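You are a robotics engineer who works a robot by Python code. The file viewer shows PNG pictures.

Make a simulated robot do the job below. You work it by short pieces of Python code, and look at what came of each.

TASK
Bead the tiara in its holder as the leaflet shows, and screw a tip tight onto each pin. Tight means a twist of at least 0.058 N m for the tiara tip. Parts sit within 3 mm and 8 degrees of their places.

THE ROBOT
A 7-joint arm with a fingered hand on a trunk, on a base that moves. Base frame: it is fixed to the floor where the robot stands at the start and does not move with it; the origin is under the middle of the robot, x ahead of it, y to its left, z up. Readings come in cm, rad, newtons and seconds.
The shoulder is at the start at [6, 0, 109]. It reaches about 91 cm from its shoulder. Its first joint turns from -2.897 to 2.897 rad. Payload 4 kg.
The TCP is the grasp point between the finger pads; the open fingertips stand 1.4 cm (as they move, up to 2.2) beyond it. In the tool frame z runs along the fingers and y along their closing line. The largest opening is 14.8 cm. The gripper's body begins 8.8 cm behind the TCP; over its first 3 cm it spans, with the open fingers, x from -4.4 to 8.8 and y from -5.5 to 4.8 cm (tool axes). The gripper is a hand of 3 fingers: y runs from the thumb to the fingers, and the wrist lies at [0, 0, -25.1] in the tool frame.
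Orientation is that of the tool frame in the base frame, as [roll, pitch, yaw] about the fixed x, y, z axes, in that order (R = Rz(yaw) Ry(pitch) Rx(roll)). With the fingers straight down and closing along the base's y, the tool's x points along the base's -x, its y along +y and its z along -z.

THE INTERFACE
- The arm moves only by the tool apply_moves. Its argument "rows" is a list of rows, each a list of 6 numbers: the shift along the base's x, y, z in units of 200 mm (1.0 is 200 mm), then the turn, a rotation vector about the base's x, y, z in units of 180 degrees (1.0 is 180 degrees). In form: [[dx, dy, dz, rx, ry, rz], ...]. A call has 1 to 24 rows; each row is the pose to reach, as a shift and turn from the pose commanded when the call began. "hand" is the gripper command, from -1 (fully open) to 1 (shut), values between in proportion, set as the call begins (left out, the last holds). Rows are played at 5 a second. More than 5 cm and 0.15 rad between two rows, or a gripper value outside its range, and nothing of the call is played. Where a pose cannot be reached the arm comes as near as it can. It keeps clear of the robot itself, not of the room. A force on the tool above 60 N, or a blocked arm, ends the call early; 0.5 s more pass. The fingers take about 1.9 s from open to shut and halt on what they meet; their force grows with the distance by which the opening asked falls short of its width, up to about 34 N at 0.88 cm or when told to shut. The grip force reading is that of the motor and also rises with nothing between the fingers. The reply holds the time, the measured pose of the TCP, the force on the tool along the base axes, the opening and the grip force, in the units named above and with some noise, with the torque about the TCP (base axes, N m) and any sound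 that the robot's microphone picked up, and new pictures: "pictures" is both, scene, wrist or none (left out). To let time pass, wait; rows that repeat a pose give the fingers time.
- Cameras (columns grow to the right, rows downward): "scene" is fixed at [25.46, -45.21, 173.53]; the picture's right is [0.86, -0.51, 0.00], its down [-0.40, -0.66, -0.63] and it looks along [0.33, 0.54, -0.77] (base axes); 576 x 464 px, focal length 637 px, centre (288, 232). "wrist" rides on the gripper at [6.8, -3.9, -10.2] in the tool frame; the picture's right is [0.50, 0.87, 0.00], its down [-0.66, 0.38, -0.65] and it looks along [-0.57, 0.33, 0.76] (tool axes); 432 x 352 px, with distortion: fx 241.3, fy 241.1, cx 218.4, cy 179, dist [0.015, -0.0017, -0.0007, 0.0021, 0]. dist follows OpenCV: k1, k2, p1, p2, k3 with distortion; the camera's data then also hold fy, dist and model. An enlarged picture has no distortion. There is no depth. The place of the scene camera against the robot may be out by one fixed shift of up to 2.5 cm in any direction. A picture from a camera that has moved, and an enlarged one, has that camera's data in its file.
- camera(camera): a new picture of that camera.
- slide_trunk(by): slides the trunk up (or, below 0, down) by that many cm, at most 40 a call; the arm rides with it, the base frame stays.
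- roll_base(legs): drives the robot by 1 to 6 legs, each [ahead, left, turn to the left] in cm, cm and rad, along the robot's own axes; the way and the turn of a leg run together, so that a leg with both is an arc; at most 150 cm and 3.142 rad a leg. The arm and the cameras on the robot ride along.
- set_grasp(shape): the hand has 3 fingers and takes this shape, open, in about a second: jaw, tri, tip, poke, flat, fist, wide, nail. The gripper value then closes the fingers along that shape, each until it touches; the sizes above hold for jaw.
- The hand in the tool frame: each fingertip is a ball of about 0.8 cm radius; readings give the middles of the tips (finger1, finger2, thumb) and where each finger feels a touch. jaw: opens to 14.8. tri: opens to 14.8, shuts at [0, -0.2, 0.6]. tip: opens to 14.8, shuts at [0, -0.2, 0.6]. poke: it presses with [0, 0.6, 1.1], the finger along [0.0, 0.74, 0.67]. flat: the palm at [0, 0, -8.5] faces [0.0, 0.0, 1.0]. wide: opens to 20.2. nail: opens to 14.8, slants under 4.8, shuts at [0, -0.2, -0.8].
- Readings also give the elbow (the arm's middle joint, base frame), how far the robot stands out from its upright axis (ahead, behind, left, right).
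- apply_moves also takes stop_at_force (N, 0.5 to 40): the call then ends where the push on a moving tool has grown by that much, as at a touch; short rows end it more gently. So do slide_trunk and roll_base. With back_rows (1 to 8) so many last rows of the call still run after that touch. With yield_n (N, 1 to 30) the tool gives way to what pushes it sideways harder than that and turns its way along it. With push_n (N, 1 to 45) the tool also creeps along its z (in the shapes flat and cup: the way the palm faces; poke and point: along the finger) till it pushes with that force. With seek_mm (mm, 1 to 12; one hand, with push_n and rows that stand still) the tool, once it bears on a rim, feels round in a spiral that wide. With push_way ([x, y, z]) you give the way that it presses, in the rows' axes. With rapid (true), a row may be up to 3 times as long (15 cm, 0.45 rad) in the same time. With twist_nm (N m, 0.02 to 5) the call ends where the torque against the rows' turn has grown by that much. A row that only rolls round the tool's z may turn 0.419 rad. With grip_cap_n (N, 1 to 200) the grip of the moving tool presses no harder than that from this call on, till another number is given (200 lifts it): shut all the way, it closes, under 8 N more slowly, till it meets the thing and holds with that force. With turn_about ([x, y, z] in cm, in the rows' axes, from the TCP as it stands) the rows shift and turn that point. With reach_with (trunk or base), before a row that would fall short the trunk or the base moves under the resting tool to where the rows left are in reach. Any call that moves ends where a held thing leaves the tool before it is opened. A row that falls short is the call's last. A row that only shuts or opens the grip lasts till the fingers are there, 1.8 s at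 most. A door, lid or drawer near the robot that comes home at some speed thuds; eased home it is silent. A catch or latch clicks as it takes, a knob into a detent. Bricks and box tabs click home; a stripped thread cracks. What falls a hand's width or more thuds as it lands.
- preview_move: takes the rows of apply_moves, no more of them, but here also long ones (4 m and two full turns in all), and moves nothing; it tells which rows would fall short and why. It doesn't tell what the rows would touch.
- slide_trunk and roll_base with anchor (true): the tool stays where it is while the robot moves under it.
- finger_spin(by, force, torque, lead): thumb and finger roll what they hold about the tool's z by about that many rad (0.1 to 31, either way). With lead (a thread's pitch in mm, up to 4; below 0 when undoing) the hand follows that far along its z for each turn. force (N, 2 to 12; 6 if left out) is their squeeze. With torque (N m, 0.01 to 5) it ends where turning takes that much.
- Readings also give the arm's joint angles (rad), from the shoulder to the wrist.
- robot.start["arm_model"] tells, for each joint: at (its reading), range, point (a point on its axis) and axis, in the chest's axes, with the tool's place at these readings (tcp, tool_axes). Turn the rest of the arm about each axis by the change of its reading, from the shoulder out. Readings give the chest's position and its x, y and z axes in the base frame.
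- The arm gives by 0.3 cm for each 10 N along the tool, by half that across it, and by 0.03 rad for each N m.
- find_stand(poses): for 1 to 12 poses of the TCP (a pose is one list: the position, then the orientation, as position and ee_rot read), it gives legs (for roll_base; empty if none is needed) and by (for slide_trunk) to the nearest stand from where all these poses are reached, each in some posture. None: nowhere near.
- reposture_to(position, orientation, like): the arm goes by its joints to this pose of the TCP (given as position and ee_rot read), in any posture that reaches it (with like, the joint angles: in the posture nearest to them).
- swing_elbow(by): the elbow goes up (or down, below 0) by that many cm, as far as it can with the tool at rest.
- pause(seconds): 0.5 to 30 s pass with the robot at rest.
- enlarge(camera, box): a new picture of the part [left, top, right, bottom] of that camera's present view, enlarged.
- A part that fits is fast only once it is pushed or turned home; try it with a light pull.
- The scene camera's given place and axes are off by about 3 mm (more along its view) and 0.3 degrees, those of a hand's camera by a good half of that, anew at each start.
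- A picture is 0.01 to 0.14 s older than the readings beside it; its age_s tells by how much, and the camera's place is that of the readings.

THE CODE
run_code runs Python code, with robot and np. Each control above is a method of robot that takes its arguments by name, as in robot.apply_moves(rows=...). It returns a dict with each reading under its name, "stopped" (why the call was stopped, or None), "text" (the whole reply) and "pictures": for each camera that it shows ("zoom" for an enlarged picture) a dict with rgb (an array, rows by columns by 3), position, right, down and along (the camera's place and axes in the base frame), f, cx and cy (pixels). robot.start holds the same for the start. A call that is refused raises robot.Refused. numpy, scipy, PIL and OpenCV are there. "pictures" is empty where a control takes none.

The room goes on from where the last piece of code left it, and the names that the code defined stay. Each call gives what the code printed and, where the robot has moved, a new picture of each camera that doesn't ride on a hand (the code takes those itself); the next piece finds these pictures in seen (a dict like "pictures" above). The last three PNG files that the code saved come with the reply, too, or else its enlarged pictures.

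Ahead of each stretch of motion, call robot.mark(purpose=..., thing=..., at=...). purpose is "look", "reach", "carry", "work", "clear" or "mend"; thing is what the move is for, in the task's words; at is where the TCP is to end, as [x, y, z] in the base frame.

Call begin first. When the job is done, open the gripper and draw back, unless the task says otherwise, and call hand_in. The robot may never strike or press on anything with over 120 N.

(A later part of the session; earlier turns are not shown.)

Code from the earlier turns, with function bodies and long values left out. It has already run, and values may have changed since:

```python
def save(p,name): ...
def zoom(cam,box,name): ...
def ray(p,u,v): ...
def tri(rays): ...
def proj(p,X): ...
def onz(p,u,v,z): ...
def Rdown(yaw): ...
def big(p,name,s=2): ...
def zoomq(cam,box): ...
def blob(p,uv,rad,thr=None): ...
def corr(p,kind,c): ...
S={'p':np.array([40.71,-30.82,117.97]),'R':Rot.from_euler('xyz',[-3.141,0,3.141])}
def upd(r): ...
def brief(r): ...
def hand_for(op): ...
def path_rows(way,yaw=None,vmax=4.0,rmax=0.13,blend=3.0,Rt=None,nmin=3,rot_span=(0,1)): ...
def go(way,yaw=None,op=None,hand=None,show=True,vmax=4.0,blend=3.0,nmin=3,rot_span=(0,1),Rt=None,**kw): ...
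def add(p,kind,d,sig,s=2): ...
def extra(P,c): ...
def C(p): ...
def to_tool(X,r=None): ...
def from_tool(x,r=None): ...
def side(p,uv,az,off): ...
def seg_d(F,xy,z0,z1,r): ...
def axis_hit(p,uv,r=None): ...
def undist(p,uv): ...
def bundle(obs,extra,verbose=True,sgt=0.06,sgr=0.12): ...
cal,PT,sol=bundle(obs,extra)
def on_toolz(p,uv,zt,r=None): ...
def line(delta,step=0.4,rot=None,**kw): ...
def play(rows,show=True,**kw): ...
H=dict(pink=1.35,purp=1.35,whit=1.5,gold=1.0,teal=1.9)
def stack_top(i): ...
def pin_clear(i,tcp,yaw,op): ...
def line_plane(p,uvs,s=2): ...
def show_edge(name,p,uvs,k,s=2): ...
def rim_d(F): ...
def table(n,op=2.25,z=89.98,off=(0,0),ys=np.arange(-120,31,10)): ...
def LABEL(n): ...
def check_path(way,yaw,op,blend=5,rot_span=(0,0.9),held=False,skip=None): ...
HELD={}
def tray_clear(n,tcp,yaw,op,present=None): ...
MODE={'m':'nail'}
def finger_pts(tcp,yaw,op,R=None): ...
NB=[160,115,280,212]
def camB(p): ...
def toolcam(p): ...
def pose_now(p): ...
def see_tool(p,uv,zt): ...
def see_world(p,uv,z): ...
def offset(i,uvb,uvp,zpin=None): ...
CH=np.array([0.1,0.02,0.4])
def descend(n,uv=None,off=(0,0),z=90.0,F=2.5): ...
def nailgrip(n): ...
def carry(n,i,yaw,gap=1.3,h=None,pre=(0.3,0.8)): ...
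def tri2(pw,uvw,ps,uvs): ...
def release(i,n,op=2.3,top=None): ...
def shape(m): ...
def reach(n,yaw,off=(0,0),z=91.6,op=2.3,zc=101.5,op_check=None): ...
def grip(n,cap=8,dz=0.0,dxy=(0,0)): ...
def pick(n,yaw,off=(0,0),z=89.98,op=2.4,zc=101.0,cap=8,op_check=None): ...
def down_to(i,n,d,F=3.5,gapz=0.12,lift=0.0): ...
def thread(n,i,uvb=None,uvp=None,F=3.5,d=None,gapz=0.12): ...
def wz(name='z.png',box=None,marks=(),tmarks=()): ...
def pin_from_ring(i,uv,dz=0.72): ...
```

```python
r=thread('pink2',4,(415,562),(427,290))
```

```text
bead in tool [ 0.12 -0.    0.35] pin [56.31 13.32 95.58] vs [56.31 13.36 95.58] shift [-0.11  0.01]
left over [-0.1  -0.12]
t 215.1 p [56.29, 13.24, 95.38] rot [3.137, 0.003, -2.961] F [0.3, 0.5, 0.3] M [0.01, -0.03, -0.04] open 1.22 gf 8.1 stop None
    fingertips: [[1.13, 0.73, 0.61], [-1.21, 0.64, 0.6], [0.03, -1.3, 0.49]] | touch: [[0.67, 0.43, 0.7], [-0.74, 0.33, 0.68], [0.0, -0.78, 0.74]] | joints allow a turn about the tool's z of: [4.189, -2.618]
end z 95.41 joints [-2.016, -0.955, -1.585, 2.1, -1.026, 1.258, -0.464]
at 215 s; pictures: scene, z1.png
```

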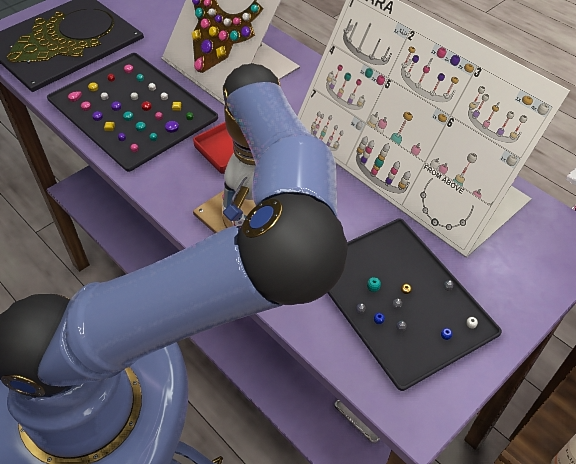

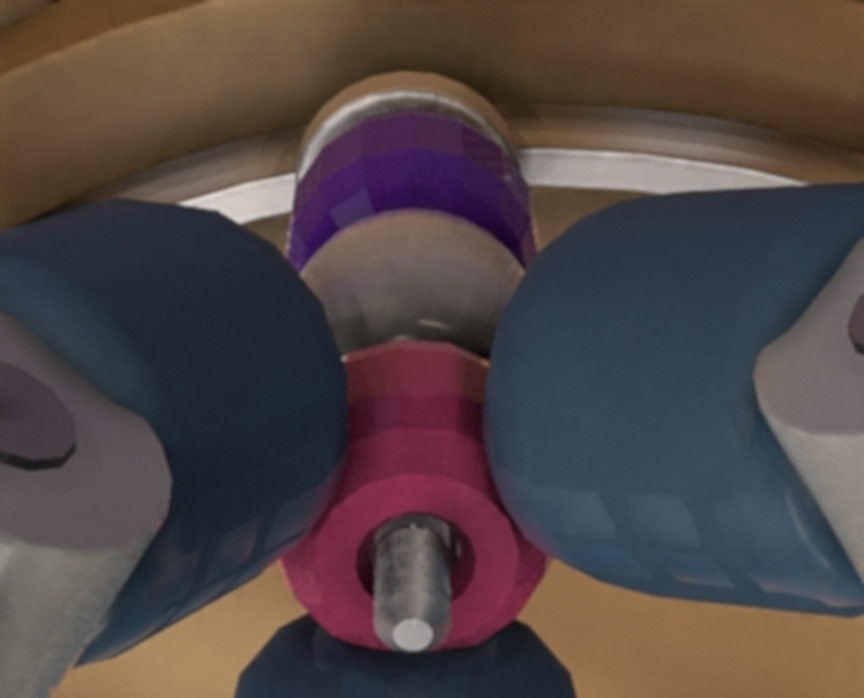

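```python
release(4,'pink2')
reach('teal',-20,z=92.2,op=3.0,zc=99.5); wz('z2.png')
r=descend('teal',None,z=90.02)
if r['position'][2]<90.25:
    r=grip('teal')
    if 1.4<r['opening']<2.3 and r['grasp_force']>6: carry('teal',3,-18,gap=1.5)
```

```text
t 217.0 p [56.12, 13.3, 97.82] rot [3.137, 0.003, -2.961] F [-0.4, 0.5, -0.7] M [0.02, 0.01, 0.04] open 2.34 gf 0.0 stop None
    fingertips: [[1.75, 1.1, 0.6], [-1.71, 0.89, 0.61], [0.02, -1.91, 0.55]] | joints allow a turn about the tool's z of: [4.189, -2.618]
rows 9 least pin clearance 1.72
t 219.2 p [67.56, -3.33, 92.08] rot [3.141, -0.005, 2.791] F [0.3, 0.5, -0.4] M [-0.04, 0.02, 0.01] open 3.04 gf 0.0 stop None
    fingertips: [[2.01, 1.28, 0.58], [-1.97, 1.1, 0.55], [-0.05, -2.28, 0.54]] | joints allow a turn about the tool's z of: [3.84, -2.618]
bead seen [67.48 -3.23 90.18] shift [-0.12  0.05]
t 220.9 p [67.59, -3.2, 90.18] rot [3.141, -0.005, 2.791] F [0.8, 0.0, 0.1] M [0.0, 0.01, 0.0] open 3.04 gf 0.0 stop None
    fingertips: [[2.01, 1.28, 0.58], [-1.97, 1.1, 0.55], [-0.05, -2.28, 0.54]] | joints allow a turn about the tool's z of: [3.84, -2.618]
t 222.1 p [67.59, -3.2, 90.18] rot [3.141, -0.005, 2.791] F [0.8, 0.7, -0.6] M [0.03, -0.01, 0.0] open 1.91 gf 8.0 stop None
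    mean force: [0.12, 0.08, 0.27] | fingertips: [[1.3, 0.76, 0.59], [-1.48, 0.71, 0.56], [0.03, -1.68, 0.54]] | touch: [[0.83, 0.56, 0.48], [-1.0, 0.53, 0.48], [-0.16, -1.16, 0.49]] | joints allow a turn about the tool's z of: [3.84, -2.618]
held top at tool z 0.06
rows 13 least pin clearance 1.42
t 225.5 p [54.32, 16.87, 101.47] rot [-3.137, 0.003, 2.826] F [0.2, 0.0, 0.1] M [-0.03, 0.0, -0.01] open 1.89 gf 7.9 stop None
    fingertips: [[1.3, 0.76, 0.59], [-1.48, 0.71, 0.56], [0.03, -1.68, 0.54]] | touch: [[0.77, 0.42, 0.56], [-0.99, 0.41, 0.5], [-0.17, -1.22, 0.52]] | joints allow a turn about the tool's z of: [3.665, -3.316]
  predicted px 416 256
  predicted px 417 600
at 226 s; pictures: scene, z.png
```

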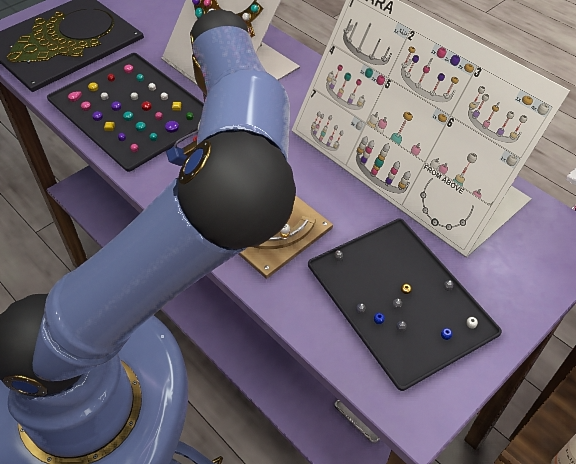

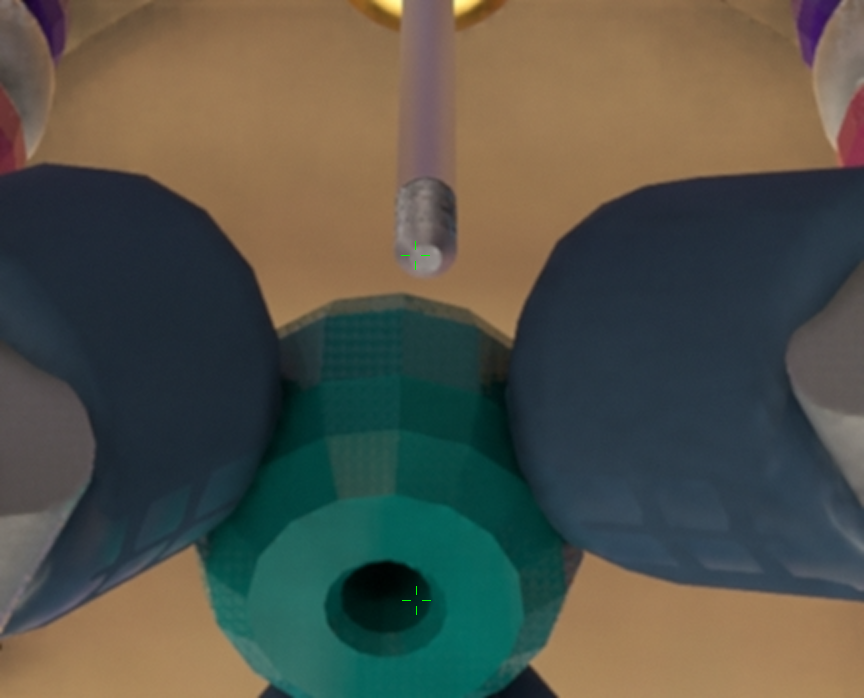

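```python
HELD['zt']=0.03
print(pin_clear(3,[*PT['T3'][:2],95.1],-18,2.8))
r=thread('teal',3,(388,608),(426,260))
MODE['m']='nail'; table('gold1',z=88.2,op=2.3,ys=np.arange(-60,31,5)); MODE['m']='tip'
```

```text
1.3032684712956897
bead in tool [-0.   -0.09  0.03] pin [54.28 16.98 97.93] vs [54.26 16.91 97.93] shift [-0.05  0.18]
left over [-0.05  0.01]
t 229.3 p [54.38, 17.01, 95.04] rot [-3.137, 0.003, 2.826] F [0.8, 0.1, 0.7] M [0.0, -0.04, 0.01] open 1.89 gf 5.6 stop None
    fingertips: [[1.3, 0.76, 0.59], [-1.38, 0.78, 0.6], [0.03, -1.68, 0.54]] | touch: [[0.78, 0.36, 0.49], [-1.01, 0.36, 0.63], [-0.15, -1.13, 0.49]] | joints allow a turn about the tool's z of: [3.491, -3.316]
end z 95.11 joints [-2.149, -0.817, -1.686, 2.108, -0.929, 1.14, 0.068]
gold1 -60:-1.6/2.8 -55:-1.4/2.6 -50:-1.2/2.5 -45:-0.9/2.4 -40:-0.6/2.3 -35:-0.4/2.3 -30:-0.1/2.3 -25:0.1/2.3 -20:0.3/2.4 -15:0.5/2.4 -10:0.7/2.6 -5:0.9/2.7 0:1.1/2.9 5:0.9/3.1 10:0.8/3.3 15:0.6/3.6 20:0.4/3.9 25:0.2/4.2 30:-0.1/4.4
at 229 s; pictures: scene, z1.png
```

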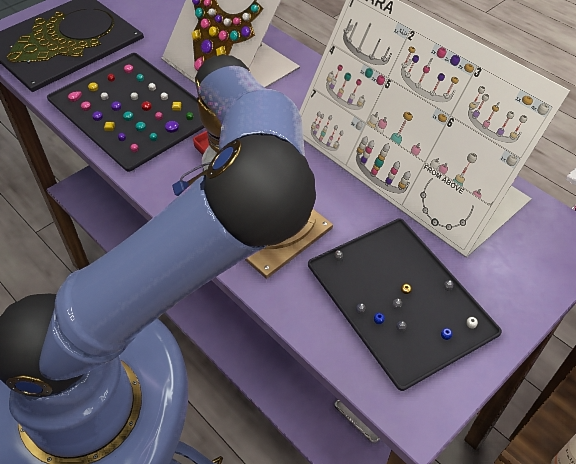

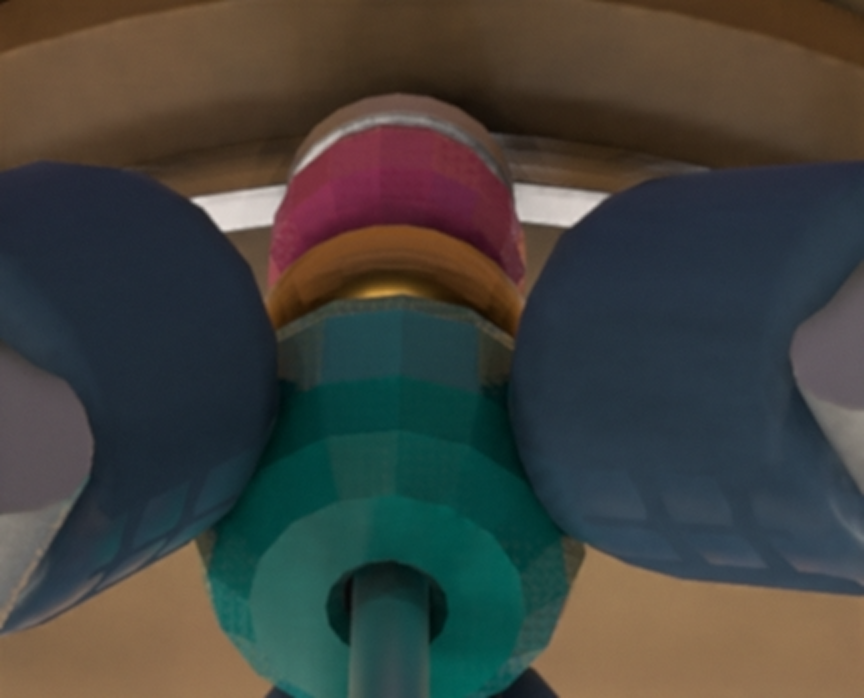

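```python
def reach(n,yaw,off=(0,0),z=91.6,op=2.3,zc=101.5,op_check=None):
    b=PT[n];p=S['p'];c=Rdown(np.radians(yaw)).apply(CH);tgt=[b[0]+off[0]-c[0],b[1]+off[1]-c[1],z]
    robot.mark(purpose='reach',thing=LABEL(n),at=[tgt[0],tgt[1],90.0 if MODE['m']=='tip' else 88.3])
    u=np.array(tgt[:2])-p[:2];D=np.linalg.norm(u);u/=D
    way=[]
    if p[2]<zc-1.5: way.append([p[0],p[1],zc])
    mid=p[:2]+u*min(7 if op_check is None else 14,0.55*D)
    way+= [[mid[0],mid[1],zc],[tgt[0],tgt[1],max(z+4.5,96)],tgt]
    check_path(way,yaw,op)
    if op_check:
        m=MODE['m'];MODE['m']='tip';check_path(way,yaw,op_check);MODE['m']=m
    return go(way,yaw,op=op,blend=5,rot_span=(0.0,0.9),nmin=3 if op_check is None else 15)
release(3,'teal',op=2.9,top=101.3)
robot.mark(purpose='reach',thing='gold bead',at=[71.65,-6.2,88.3])
shape('nail')
reach('gold1',-3,z=91.0,op=2.4,op_check=9,zc=101.5); wz('z1.png',[160,100,280,197],marks=[PT['gold1']])
```

```text
t 231.5 p [54.24, 17.09, 101.3] rot [-3.139, 0.003, 2.827] F [0.0, 0.9, -0.2] M [0.01, 0.0, 0.02] open 3.04 gf 0.0 stop None
    fingertips: [[2.0, 1.12, 0.57], [-1.89, 1.06, 0.56], [0.05, -2.29, 0.47]] | joints allow a turn about the tool's z of: [3.491, -3.316]
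shape nail 13.86 None
rows 13 least pin clearance 3.17
rows 13 least pin clearance 1.96
t 235.9 p [71.66, -6.48, 90.92] rot [3.141, -0.001, 3.095] F [0.5, -0.5, 0.1] M [0.01, -0.03, -0.01] open 2.37 gf 0.1 stop None
    fingertips: [[1.72, 0.94, -0.78], [-1.7, 0.98, -0.83], [0.01, -2.03, -0.81]] | joints allow a turn about the tool's z of: [4.189, -2.094]
  predicted px 435 342
at 236 s; pictures: scene, z1.png
```

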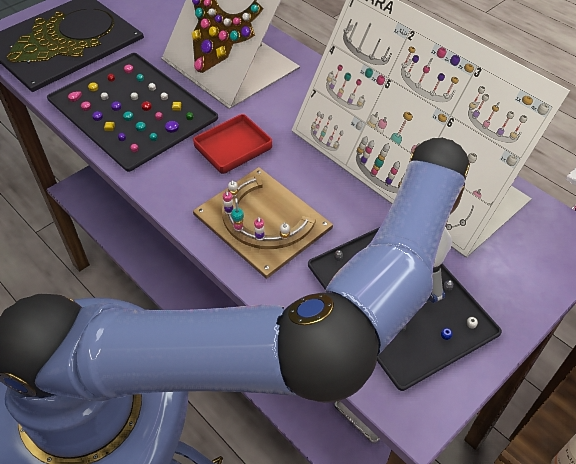

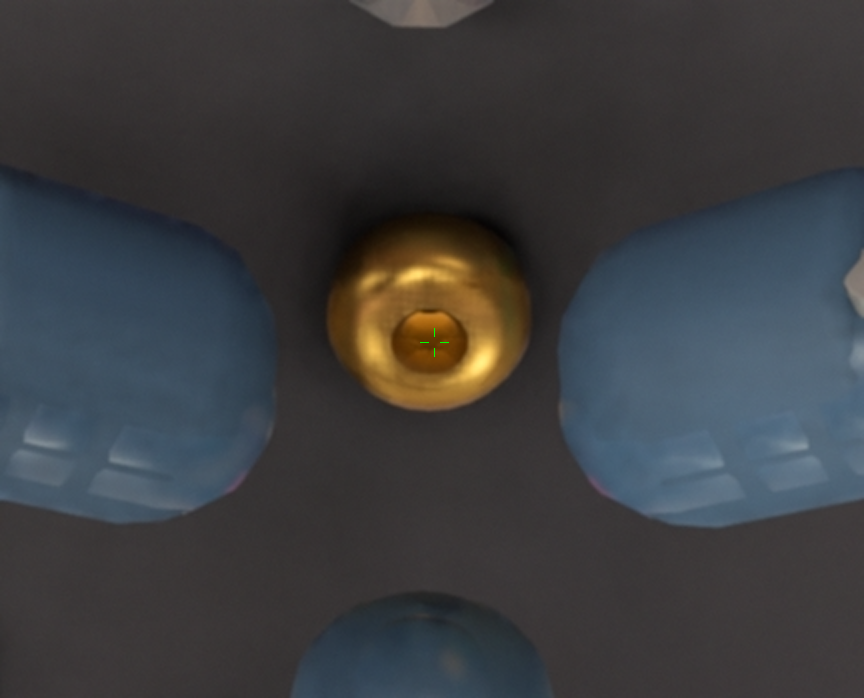

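```python
r=descend('gold1',(430,342),z=88.25,F=3)
if r['position'][2]<88.6:
    r=nailgrip('gold1'); HELD['zt']=-0.96
    if r['grasp_force']>12 and r['force'][2]>5: carry('gold1',3,-18,gap=1.6)
    else: wz('z1.png',NB)
```

```text
bead seen [71.66 -6.25 89.26] shift [0.08 0.12]
t 237.5 p [71.85, -6.18, 88.5] rot [3.141, 0.001, 3.095] F [-0.3, -0.3, 0.3] M [-0.02, -0.01, 0.01] open 2.37 gf 0.0 stop None
    fingertips: [[1.72, 0.94, -0.78], [-1.7, 0.98, -0.83], [0.01, -2.03, -0.81]] | touch: [-, [-1.71, 0.88, -0.09], [0.02, -2.0, 0.06]] | joints allow a turn about the tool's z of: [4.189, -2.094]
t 238.9 p [71.93, -6.11, 88.12] rot [3.141, 0.001, 3.095] F [0.4, -0.9, 7.1] M [-0.02, 0.02, 0.05] open 1.62 gf 14.0 stop None
    mean force: [0.63, 0.08, 5.99] | fingertips: [[1.21, 0.8, -1.08], [-1.06, 0.52, -1.15], [-0.08, -1.4, -0.97]] | touch: [[0.78, 0.32, -0.91], [-0.69, 0.37, -0.91], [0.09, -0.91, -0.88]] | joints allow a turn about the tool's z of: [4.189, -2.094]
rows 14 least pin clearance 1.76
t 242.6 p [54.33, 16.81, 99.31] rot [-3.141, -0.003, 2.821] F [0.2, -0.1, 0.3] M [-0.02, -0.01, 0.0] open 1.5 gf 13.7 stop None
    fingertips: [[1.25, 0.63, -1.01], [-1.1, 0.64, -1.01], [-0.08, -1.4, -0.97]] | touch: [[0.81, 0.25, -0.62], [-0.66, 0.33, -0.55], [0.17, -0.86, -0.67]] | joints allow a turn about the tool's z of: [3.491, -3.316]
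  predicted px 419 324
  predicted px 417 583
at 243 s; pictures: scene, z.png
```

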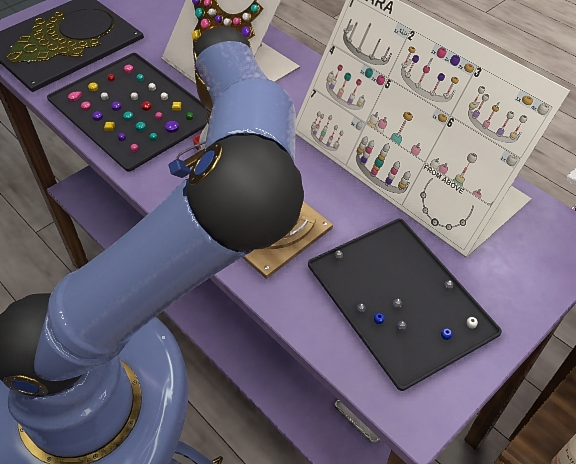

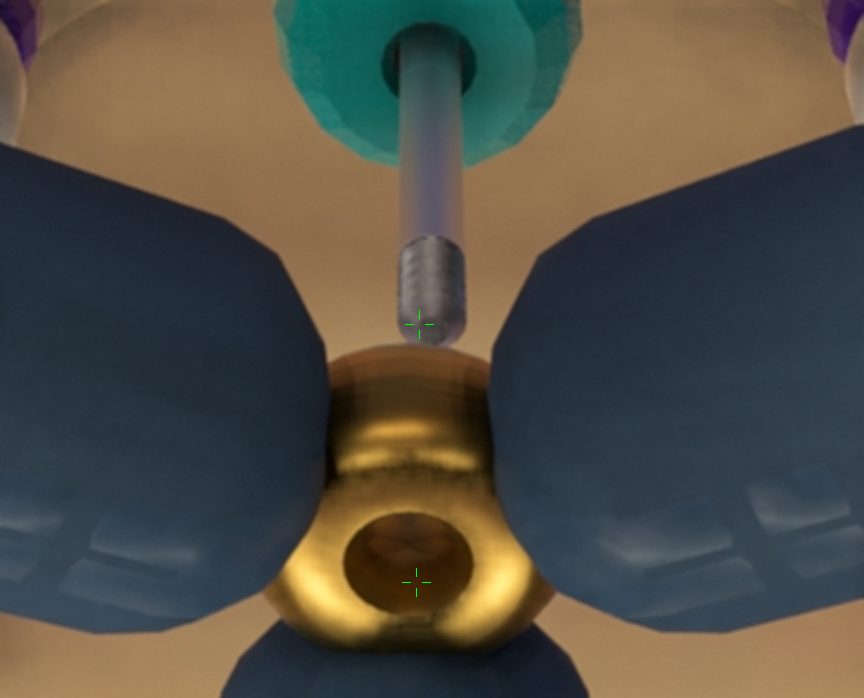

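```python
HELD['zt']=-0.92
r=thread('gold1',3,(408,563),(432,332),F=4.5)
```

```text
bead in tool [ 0.16 -0.06 -0.92] pin [54.3  16.99 97.93] vs [54.26 16.91 97.93] shift [0.23 0.18]
left over [0.02 0.03]
t 245.5 p [54.61, 17.01, 94.87] rot [-3.141, -0.003, 2.821] F [0.2, 0.0, -0.2] M [-0.01, -0.01, 0.02] open 1.4 gf 14.1 stop None
    fingertips: [[1.25, 0.63, -1.01], [-1.1, 0.64, -1.01], [-0.08, -1.4, -0.97]] | touch: [[0.84, 0.31, -0.55], [-0.7, 0.27, -0.6], [0.05, -0.92, -0.57]] | joints allow a turn about the tool's z of: [3.491, -3.316]
end z 95.11 joints [-2.149, -0.817, -1.698, 2.103, -0.923, 1.129, 0.061]
at 246 s; pictures: scene, z1.png
```

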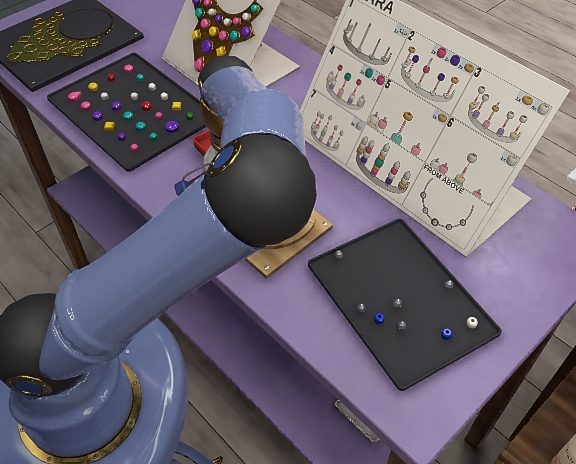

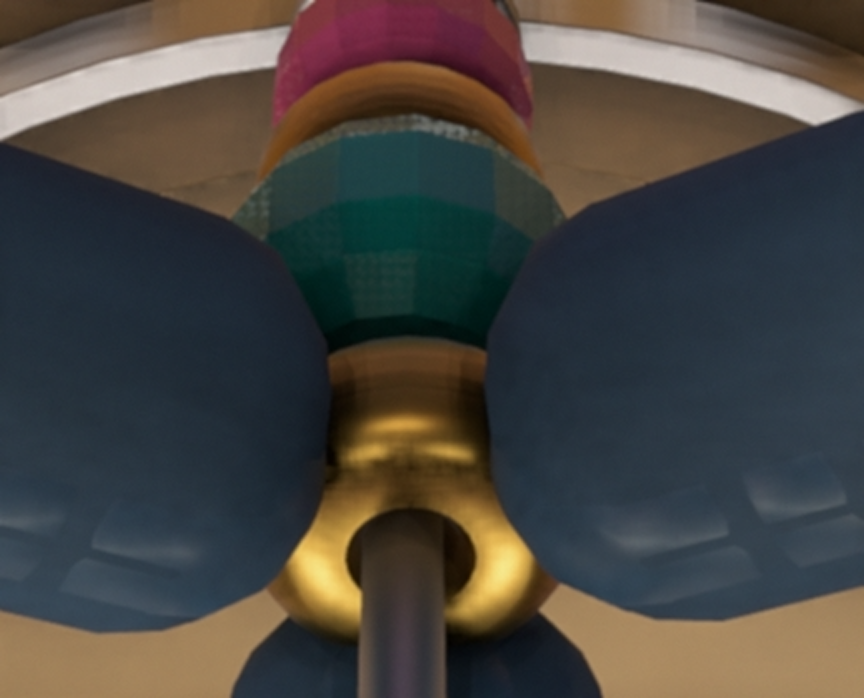

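```python
release(3,'gold1',op=2.5,top=101.2)
robot.mark(purpose='reach',thing='white bead',at=[76.2,-16.3,90.0])
shape('tip')
if pick('white4',-60,z=90.05,op=2.4,zc=101.5,op_check=9): carry('white4',3,-18,gap=1.45)
```

```text
t 247.8 p [54.55, 16.92, 101.33] rot [-3.141, -0.003, 2.821] F [0.4, -0.1, 0.4] M [0.0, 0.04, -0.01] open 2.44 gf 0.1 stop None
    fingertips: [[1.72, 0.98, -0.84], [-1.71, 1.02, -0.86], [0.04, -1.99, -0.8]] | joints allow a turn about the tool's z of: [3.665, -3.316]
shape tip 14.46 None
rows 16 least pin clearance 1.89
rows 16 least pin clearance 1.96
t 252.3 p [76.17, -16.42, 92.01] rot [3.139, -0.002, 2.101] F [0.0, 0.2, -0.4] M [0.04, 0.01, -0.01] open 2.26 gf 0.2 stop None
    fingertips: [[1.74, 0.95, 0.61], [-1.66, 1.04, 0.62], [-0.08, -1.98, 0.6]] | joints allow a turn about the tool's z of: [3.491, -2.793]
  predicted px 431 385
bead seen [ 76.17 -16.34  89.77] shift [0.1  0.04]
t 253.8 p [76.25, -16.35, 89.99] rot [3.137, -0.002, 2.099] F [0.1, 1.2, 0.0] M [0.01, 0.01, -0.01] open 2.26 gf 0.0 stop None
    fingertips: [[1.74, 0.95, 0.61], [-1.66, 1.04, 0.62], [-0.08, -1.98, 0.6]] | touch: [[1.77, 0.78, 1.68], -, -] | joints allow a turn about the tool's z of: [3.491, -2.793]
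t 255.0 p [76.24, -16.36, 89.98] rot [3.139, -0.002, 2.099] F [1.1, 0.7, 0.0] M [0.0, 0.01, -0.02] open 1.21 gf 8.4 stop None
    mean force: [-0.14, -0.22, 0.4] | fingertips: [[1.08, 0.57, 0.63], [-1.25, 0.8, 0.53], [0.02, -1.34, 0.55]] | touch: [[0.62, 0.43, 0.65], [-0.77, 0.42, 0.61], [-0.06, -0.8, 0.52]] | joints allow a turn about the tool's z of: [3.491, -2.793]
held top at tool z 0.19
rows 18 least pin clearance 1.11
t 259.3 p [54.29, 16.96, 100.99] rot [-3.134, 0.005, 2.826] F [0.9, -0.1, 0.1] M [0.01, 0.0, 0.0] open 1.2 gf 8.1 stop None
    fingertips: [[1.08, 0.57, 0.63], [-1.25, 0.8, 0.53], [-0.03, -1.22, 0.61]] | touch: [[0.61, 0.38, 0.59], [-0.74, 0.48, 0.52], [0.06, -0.78, 0.6]] | joints allow a turn about the tool's z of: [3.665, -3.316]
  predicted px 415 300
  predicted px 417 584
at 259 s; pictures: scene, z.png
```

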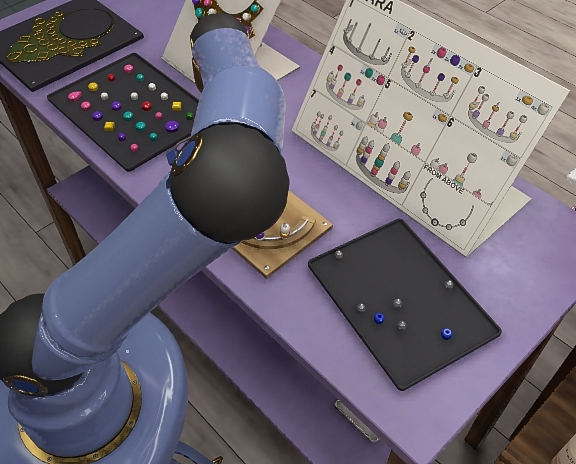

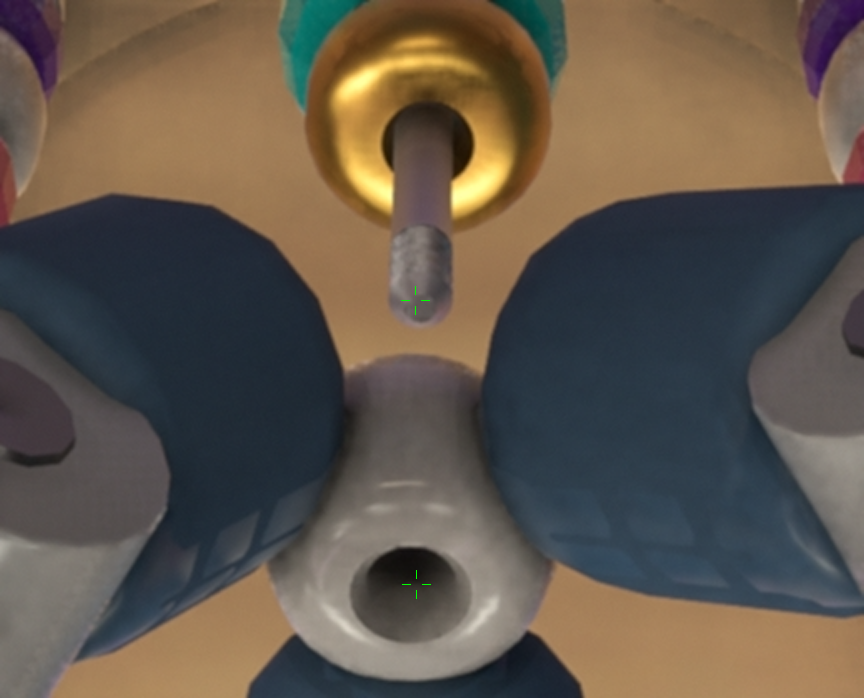

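```python
r=thread('white4',3,(411,594),(421,309))
for n,o in (('tip5',(0,0)),('tip3',(0,0)),('tip4',(0,0)),('tip2',(-0.4,0)),('tip1',(0,-0.45))): table(n,z=89.85,op=2.1,off=o,ys=np.arange(-120,31,10))
```

```text
bead in tool [0.03 0.02 0.19] pin [54.32 16.96 97.93] vs [54.26 16.91 97.93] shift [0.   0.03]
left over [-0.01  0.04]
t 262.0 p [54.2, 16.94, 97.61] rot [-3.136, 0.004, 2.826] F [0.8, -0.8, 0.1] M [0.01, -0.01, -0.04] open 1.16 gf 7.8 stop None
    fingertips: [[1.06, 0.71, 0.59], [-1.22, 0.69, 0.55], [-0.03, -1.22, 0.61]] | touch: [[0.59, 0.43, 0.69], [-0.81, 0.38, 0.54], [-0.08, -0.77, 0.7]] | joints allow a turn about the tool's z of: [3.491, -3.316]
end z 97.69 joints [-2.114, -0.766, -1.637, 2.079, -0.853, 1.175, 0.017]
tip5 -120:0.2/2.5 -110:0.2/2.3 -100:-0.1/2.2 -90:-0.1/2.2 -80:0.0/2.2 -70:0.4/2.3 -60:0.6/2.5 -50:0.3/2.8 -40:-0.0/3.2 -30:-0.2/3.5 -20:-0.2/3.1 -10:-0.1/2.8 0:0.2/2.5 10:0.2/2.3 20:-0.1/2.2 30:-0.1/2.2
tip3 -120:0.8/4.3 -110:1.0/4.1 -100:0.7/4.0 -90:0.4/3.9 -80:0.4/4.0 -70:0.4/4.1 -60:0.6/4.4 -50:0.2/4.7 -40:-0.1/5.2 -30:-0.1/5.6 -20:0.0/5.1 -10:0.4/4.7 0:0.8/4.3 10:1.0/4.1 20:0.7/4.0 30:0.4/3.9
tip4 -120:-0.0/-0.2 -110:-0.3/-0.3 -100:-0.5/-0.4 -90:-0.5/-0.4 -80:-0.3/-0.4 -70:-0.0/-0.3 -60:0.3/-0.2 -50:0.6/-0.0 -40:0.9/0.2 -30:0.9/0.4 -20:0.6/0.2 -10:0.3/-0.0 0:-0.0/-0.2 10:-0.3/-0.3 20:-0.5/-0.4 30:-0.5/-0.4
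tip2 -120:3.7/-0.5 -110:3.4/-0.3 -100:3.3/-0.1 -90:3.4/0.1 -80:3.7/-0.2 -70:4.1/-0.4 -60:4.1/-0.5 -50:3.8/-0.6 -40:3.7/-0.7 -30:3.8/-0.7 -20:4.1/-0.7 -10:4.1/-0.6 0:3.7/-0.5 10:3.4/-0.3 20:3.3/-0.1 30:3.4/0.1
tip1 -120:5.0/-0.1 -110:5.4/-0.3 -100:5.9/-0.5 -90:6.5/-0.7 -80:7.1/-0.7 -70:7.0/-0.7 -60:6.4/-0.7 -50:5.8/-0.7 -40:5.3/-0.7 -30:4.9/-0.7 -20:4.7/-0.5 -10:4.7/-0.3 0:5.0/-0.1 10:5.4/-0.3 20:5.9/-0.5 30:6.5/-0.7
at 262 s; pictures: scene, z1.png
```

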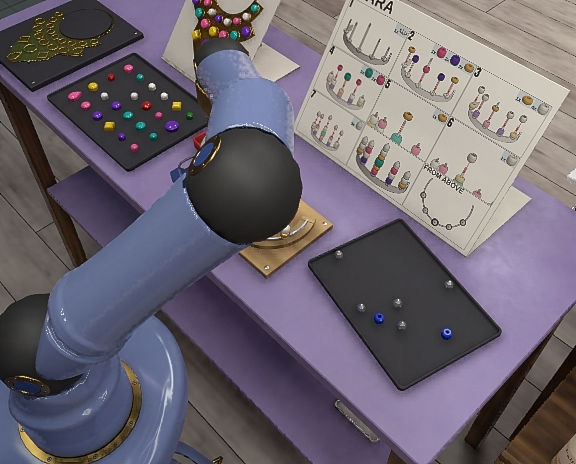

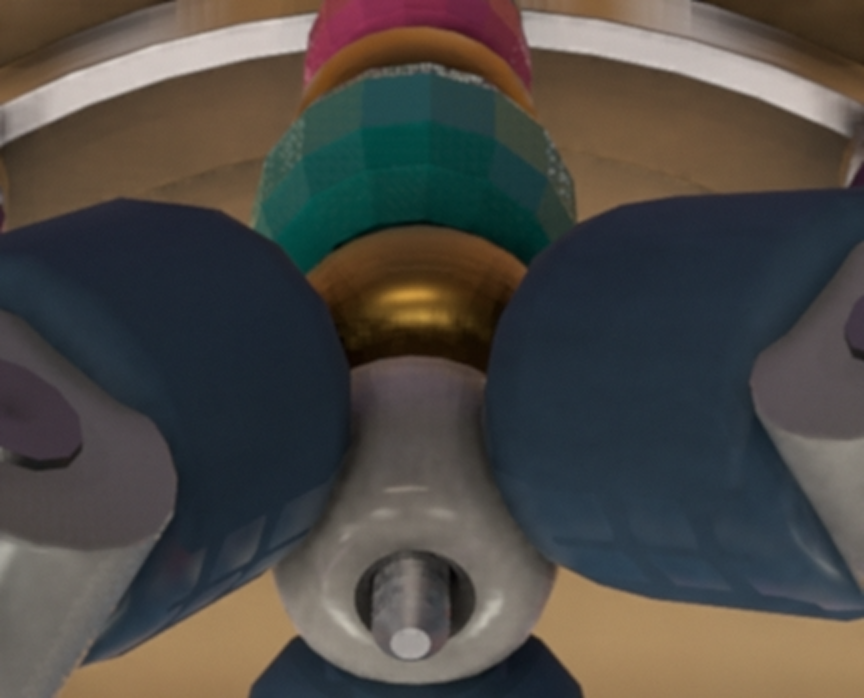

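```python
release(3,'white4',top=100.6)
wz('z.png',[140,60,300,189])
reach('tip5',-60,z=92.2,op=2.2,zc=100.8); wz('z1.png',marks=[PT['tip5']])
```

```text
t 264.0 p [54.32, 16.85, 100.67] rot [-3.136, 0.006, 2.826] F [-0.5, 0.6, -0.1] M [0.02, 0.03, -0.02] open 2.14 gf 0.1 stop None
    fingertips: [[1.57, 1.02, 0.63], [-1.74, 1.06, 0.6], [0.03, -1.88, 0.61]] | joints allow a turn about the tool's z of: [3.665, -3.316]
rows 13 least pin clearance 1.3
t 267.0 p [66.9, -11.48, 92.16] rot [3.139, -0.001, 2.094] F [-0.5, 0.0, 0.6] M [0.0, -0.01, -0.02] open 2.14 gf 0.0 stop None
    fingertips: [[1.57, 1.02, 0.63], [-1.74, 1.06, 0.6], [0.03, -1.88, 0.61]] | joints allow a turn about the tool's z of: [3.316, -3.142]
  predicted px 419 375
at 267 s; pictures: scene, z.png, z1.png
```

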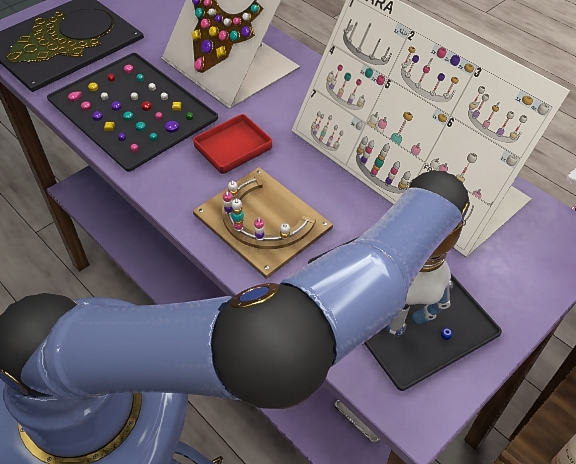

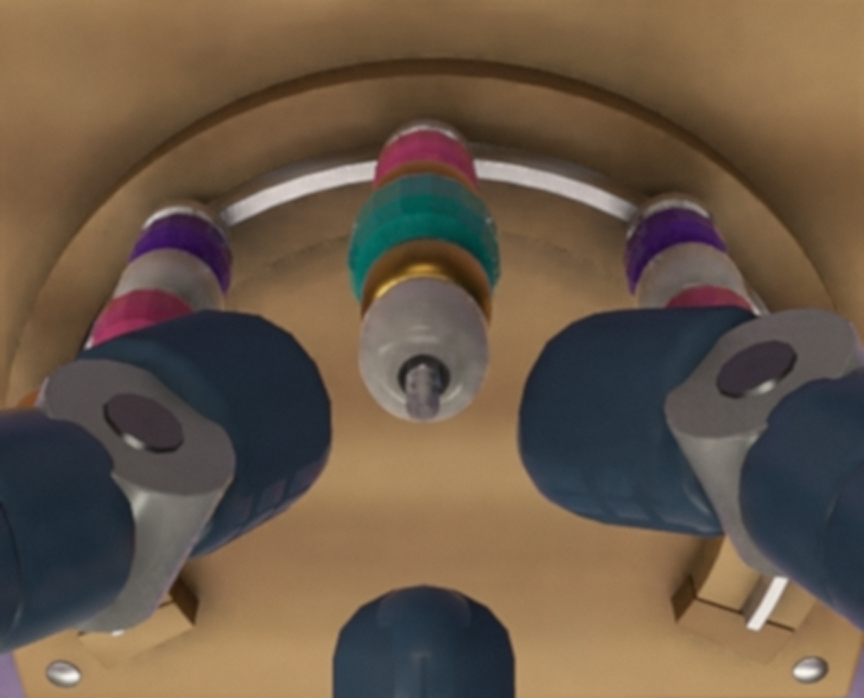

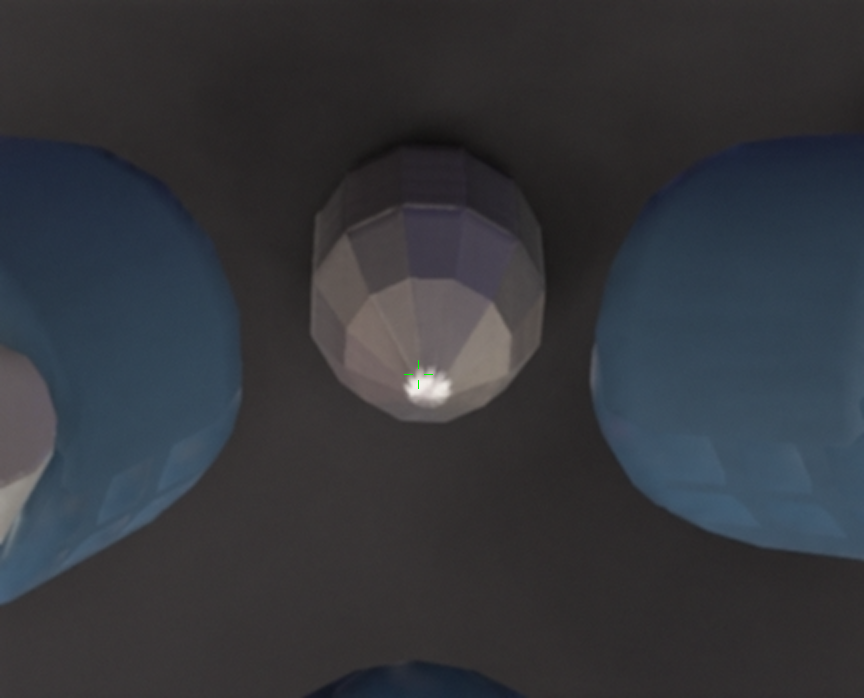

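```python
H.update(tip1=1.8,tip2=1.8,tip3=1.8,tip4=1.8,tip5=1.8)
def tipgrip(n,cap=9,push=3):
    r=play([[0]*6]*2,hand=1.0,grip_cap_n=cap,push_n=push)
    wz('zg.png')
    HELD.clear();HELD.update(n=n,zt=pose_now(S['z'])[0][2]-PT[n][2])
    print('held top at tool z',round(HELD['zt'],2))
    return r
SHOW={'z.png','z1.png','zg.png'}
r=descend('tip5',(428,388),z=89.8,F=2.5)
r=tipgrip('tip5')
```

```text
bead seen [ 66.9  -11.32  90.12] shift [0.02 0.07]
t 268.9 p [66.77, -11.25, 89.96] rot [3.139, 0.0, 2.094] F [-0.6, 0.3, 0.0] M [0.01, -0.01, -0.04] open 2.22 gf 0.1 stop stopped in row 6: the force on the tool changed by as much as was asked; the commanded pose now lies on the row's line, as far along as the tool got
    fingertips: [[1.72, 0.95, 0.56], [-1.57, 0.93, 0.62], [0.03, -1.88, 0.61]] | touch: [-, [-1.57, 0.71, 1.48], -] | joints allow a turn about the tool's z of: [3.316, -3.142] | stopped in row 6: the force on the tool changed by as much as was asked; the commanded pose now lies on the row's line, as far along as the tool got
t 270.1 p [66.84, -11.24, 89.9] rot [3.139, 0.0, 2.094] F [-0.3, 0.2, -0.3] M [-0.03, 0.03, -0.01] open 1.23 gf 9.3 stop None
    mean force: [-0.02, -0.27, 0.58] | fingertips: [[1.1, 0.65, 0.49], [-1.06, 0.52, 0.47], [-0.05, -1.36, 0.51]] | touch: [[0.75, 0.27, 0.48], [-0.5, 0.3, 0.54], [0.07, -0.79, 0.59]] | joints allow a turn about the tool's z of: [3.316, -3.142]
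held top at tool z -0.22
at 270 s; pictures: scene, zg.png
```

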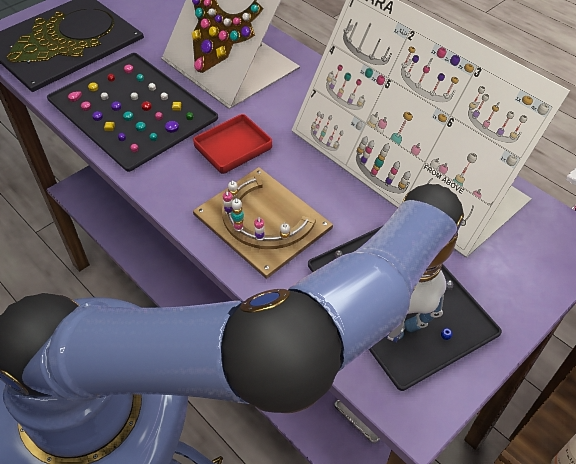

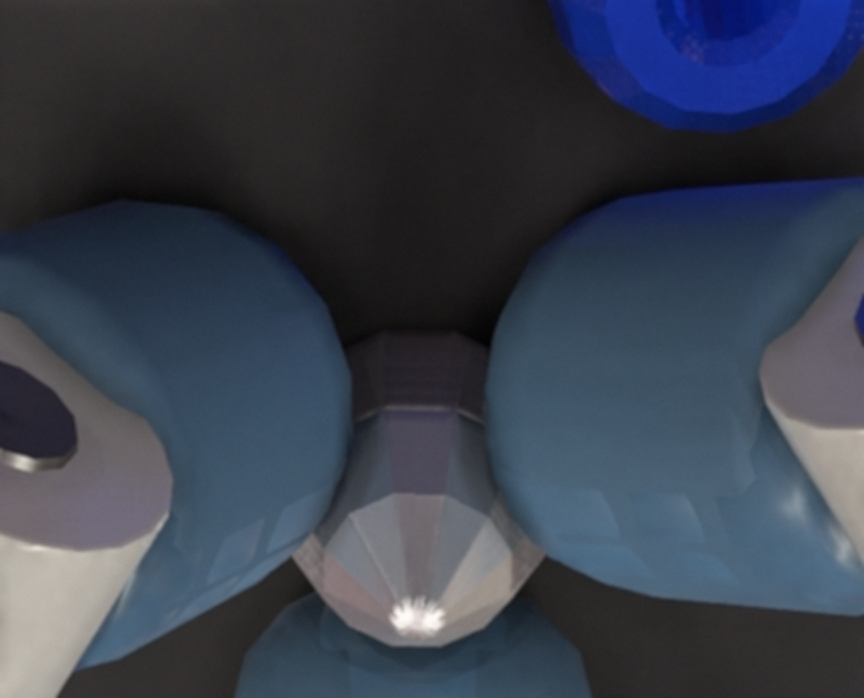

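```python
SHOW={'z.png','z1.png'}
r=carry('tip5',5,-55)
```

```text
rows 12 least pin clearance 0.88
t 273.3 p [59.93, 11.48, 96.54] rot [-3.141, -0.005, 2.178] F [0.2, 0.3, -0.9] M [0.02, 0.02, -0.01] open 1.23 gf 8.9 stop None
    fingertips: [[1.24, 0.53, 0.52], [-1.06, 0.52, 0.47], [-0.05, -1.36, 0.51]] | touch: [[0.66, 0.31, 0.44], [-0.51, 0.33, 0.51], [0.06, -0.67, 0.45]] | joints allow a turn about the tool's z of: [2.967, -3.665]
  predicted px 420 337
  predicted px 417 633
at 273 s; pictures: scene, z.png
```

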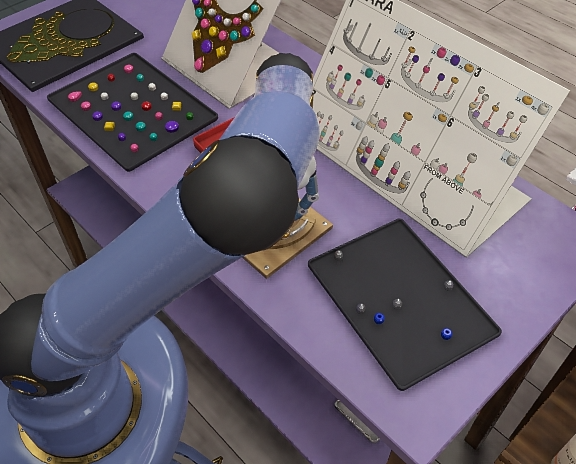

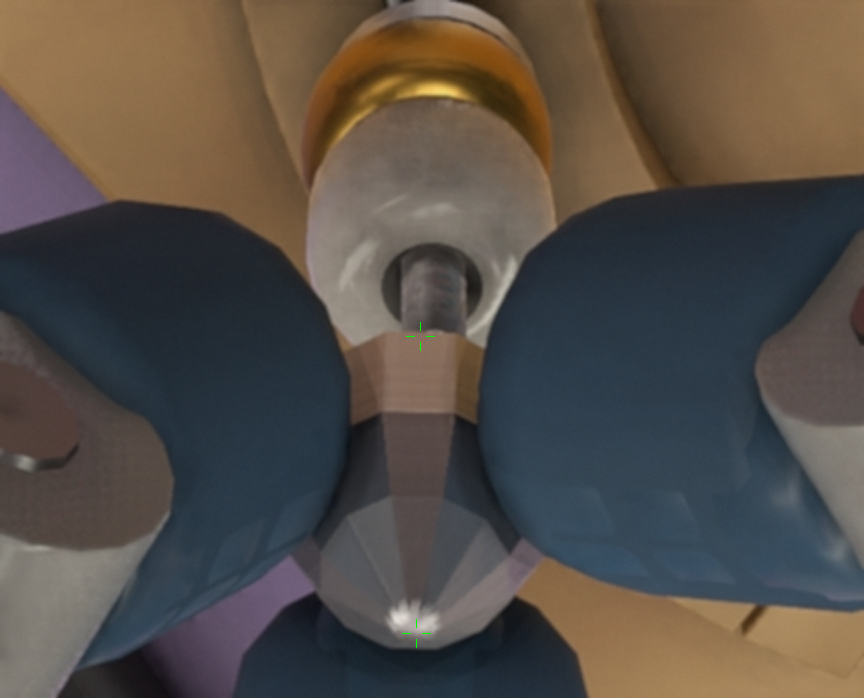

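```python
d=offset(5,(420,617),(433,286),stack_top(5))
def seat(n,i,d,F=2.5):
    p=pose_now(S['z'])[0]; goal=p[:2]+d
    z_touch=PT[f'T{i}'][2]+1.8+HELD['zt']; dz=z_touch+0.4-p[2]
    r=play([[d[0]*f/20,d[1]*f/20,dz*g/20,0,0,0] for f,g in((0.75,0.5),(1,1))],show=False)
    wz('z0.png'); p=pose_now(S['z'])[0]; e=(goal-p[:2])*0.8; print('left over',e.round(2),'touch z',round(z_touch,2))
    zs=z_touch+np.array([0.3,0.1,-0.05,-0.2,-0.3,-0.4,-0.5,-0.6,-0.7])
    r=play([[e[0]/20,e[1]/20,(z-p[2])/20,0,0,0] for z in zs],stop_at_force=F)
    wz('z1.png'); print('depth',round(z_touch-pose_now(S['z'])[0][2],2)); HELD['z_touch']=z_touch
    return r
r=seat('tip5',5,d)
```

```text
bead in tool [ 0.2  -0.02 -0.22] pin [60.02 11.62 93.24] vs [59.96 11.56 93.89] shift [0.17 0.02]
left over [-0.05 -0.08] touch z 95.47
t 275.7 p [60.07, 11.39, 95.2] rot [3.141, -0.005, 2.178] F [0.1, 0.5, -0.3] M [0.02, 0.03, 0.04] open 1.17 gf 8.8 stop stopped in row 6: the force on the tool changed by as much as was asked; the commanded pose now lies on the row's line, as far along as the tool got
    fingertips: [[0.99, 0.58, 0.36], [-0.91, 0.39, 0.49], [-0.01, -1.04, 0.44]] | touch: [[0.71, 0.25, 0.57], [-0.51, 0.29, 0.49], [0.02, -0.81, 0.65]] | joints allow a turn about the tool's z of: [2.967, -3.665] | stopped in row 6: the force on the tool changed by as much as was asked; the commanded pose now lies on the row's line, as far along as the tool got
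depth 0.3
at 276 s; pictures: scene, z1.png
```

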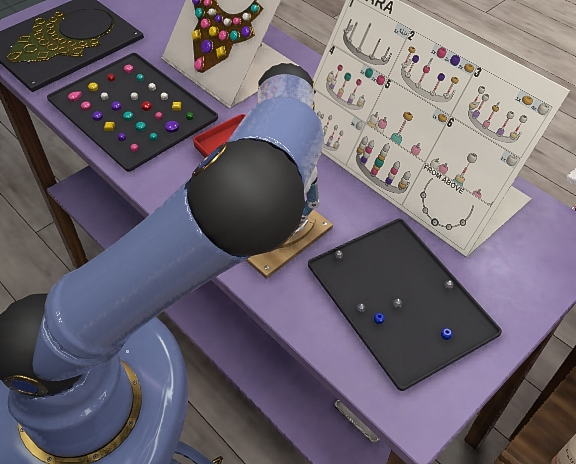

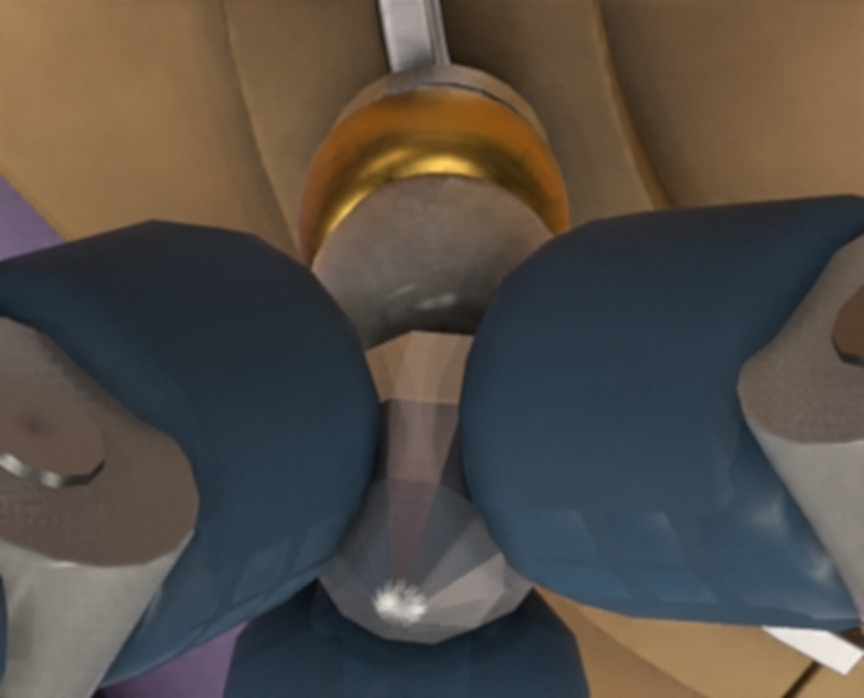

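```python
r=upd(robot.pause(seconds=0.5));brief(r)
wz('z1.png')
s10=zoomq('scene',[250,195,314,247]);big(s10,'s10.png')
```

```text
t 276.2 p [60.06, 11.39, 95.19] rot [3.141, -0.005, 2.178] F [0.2, -0.1, 0.0] M [0.01, -0.02, 0.01] open 1.17 gf 9.1 stop None
    mean force: [-0.29, 0.17, -0.07] | fingertips: [[0.99, 0.58, 0.36], [-0.92, 0.49, 0.53], [-0.01, -1.04, 0.44]] | touch: [[0.72, 0.32, 0.47], [-0.52, 0.34, 0.53], [0.02, -0.71, 0.62]]
at 276 s; pictures: scene, z1.png, s10.png
```

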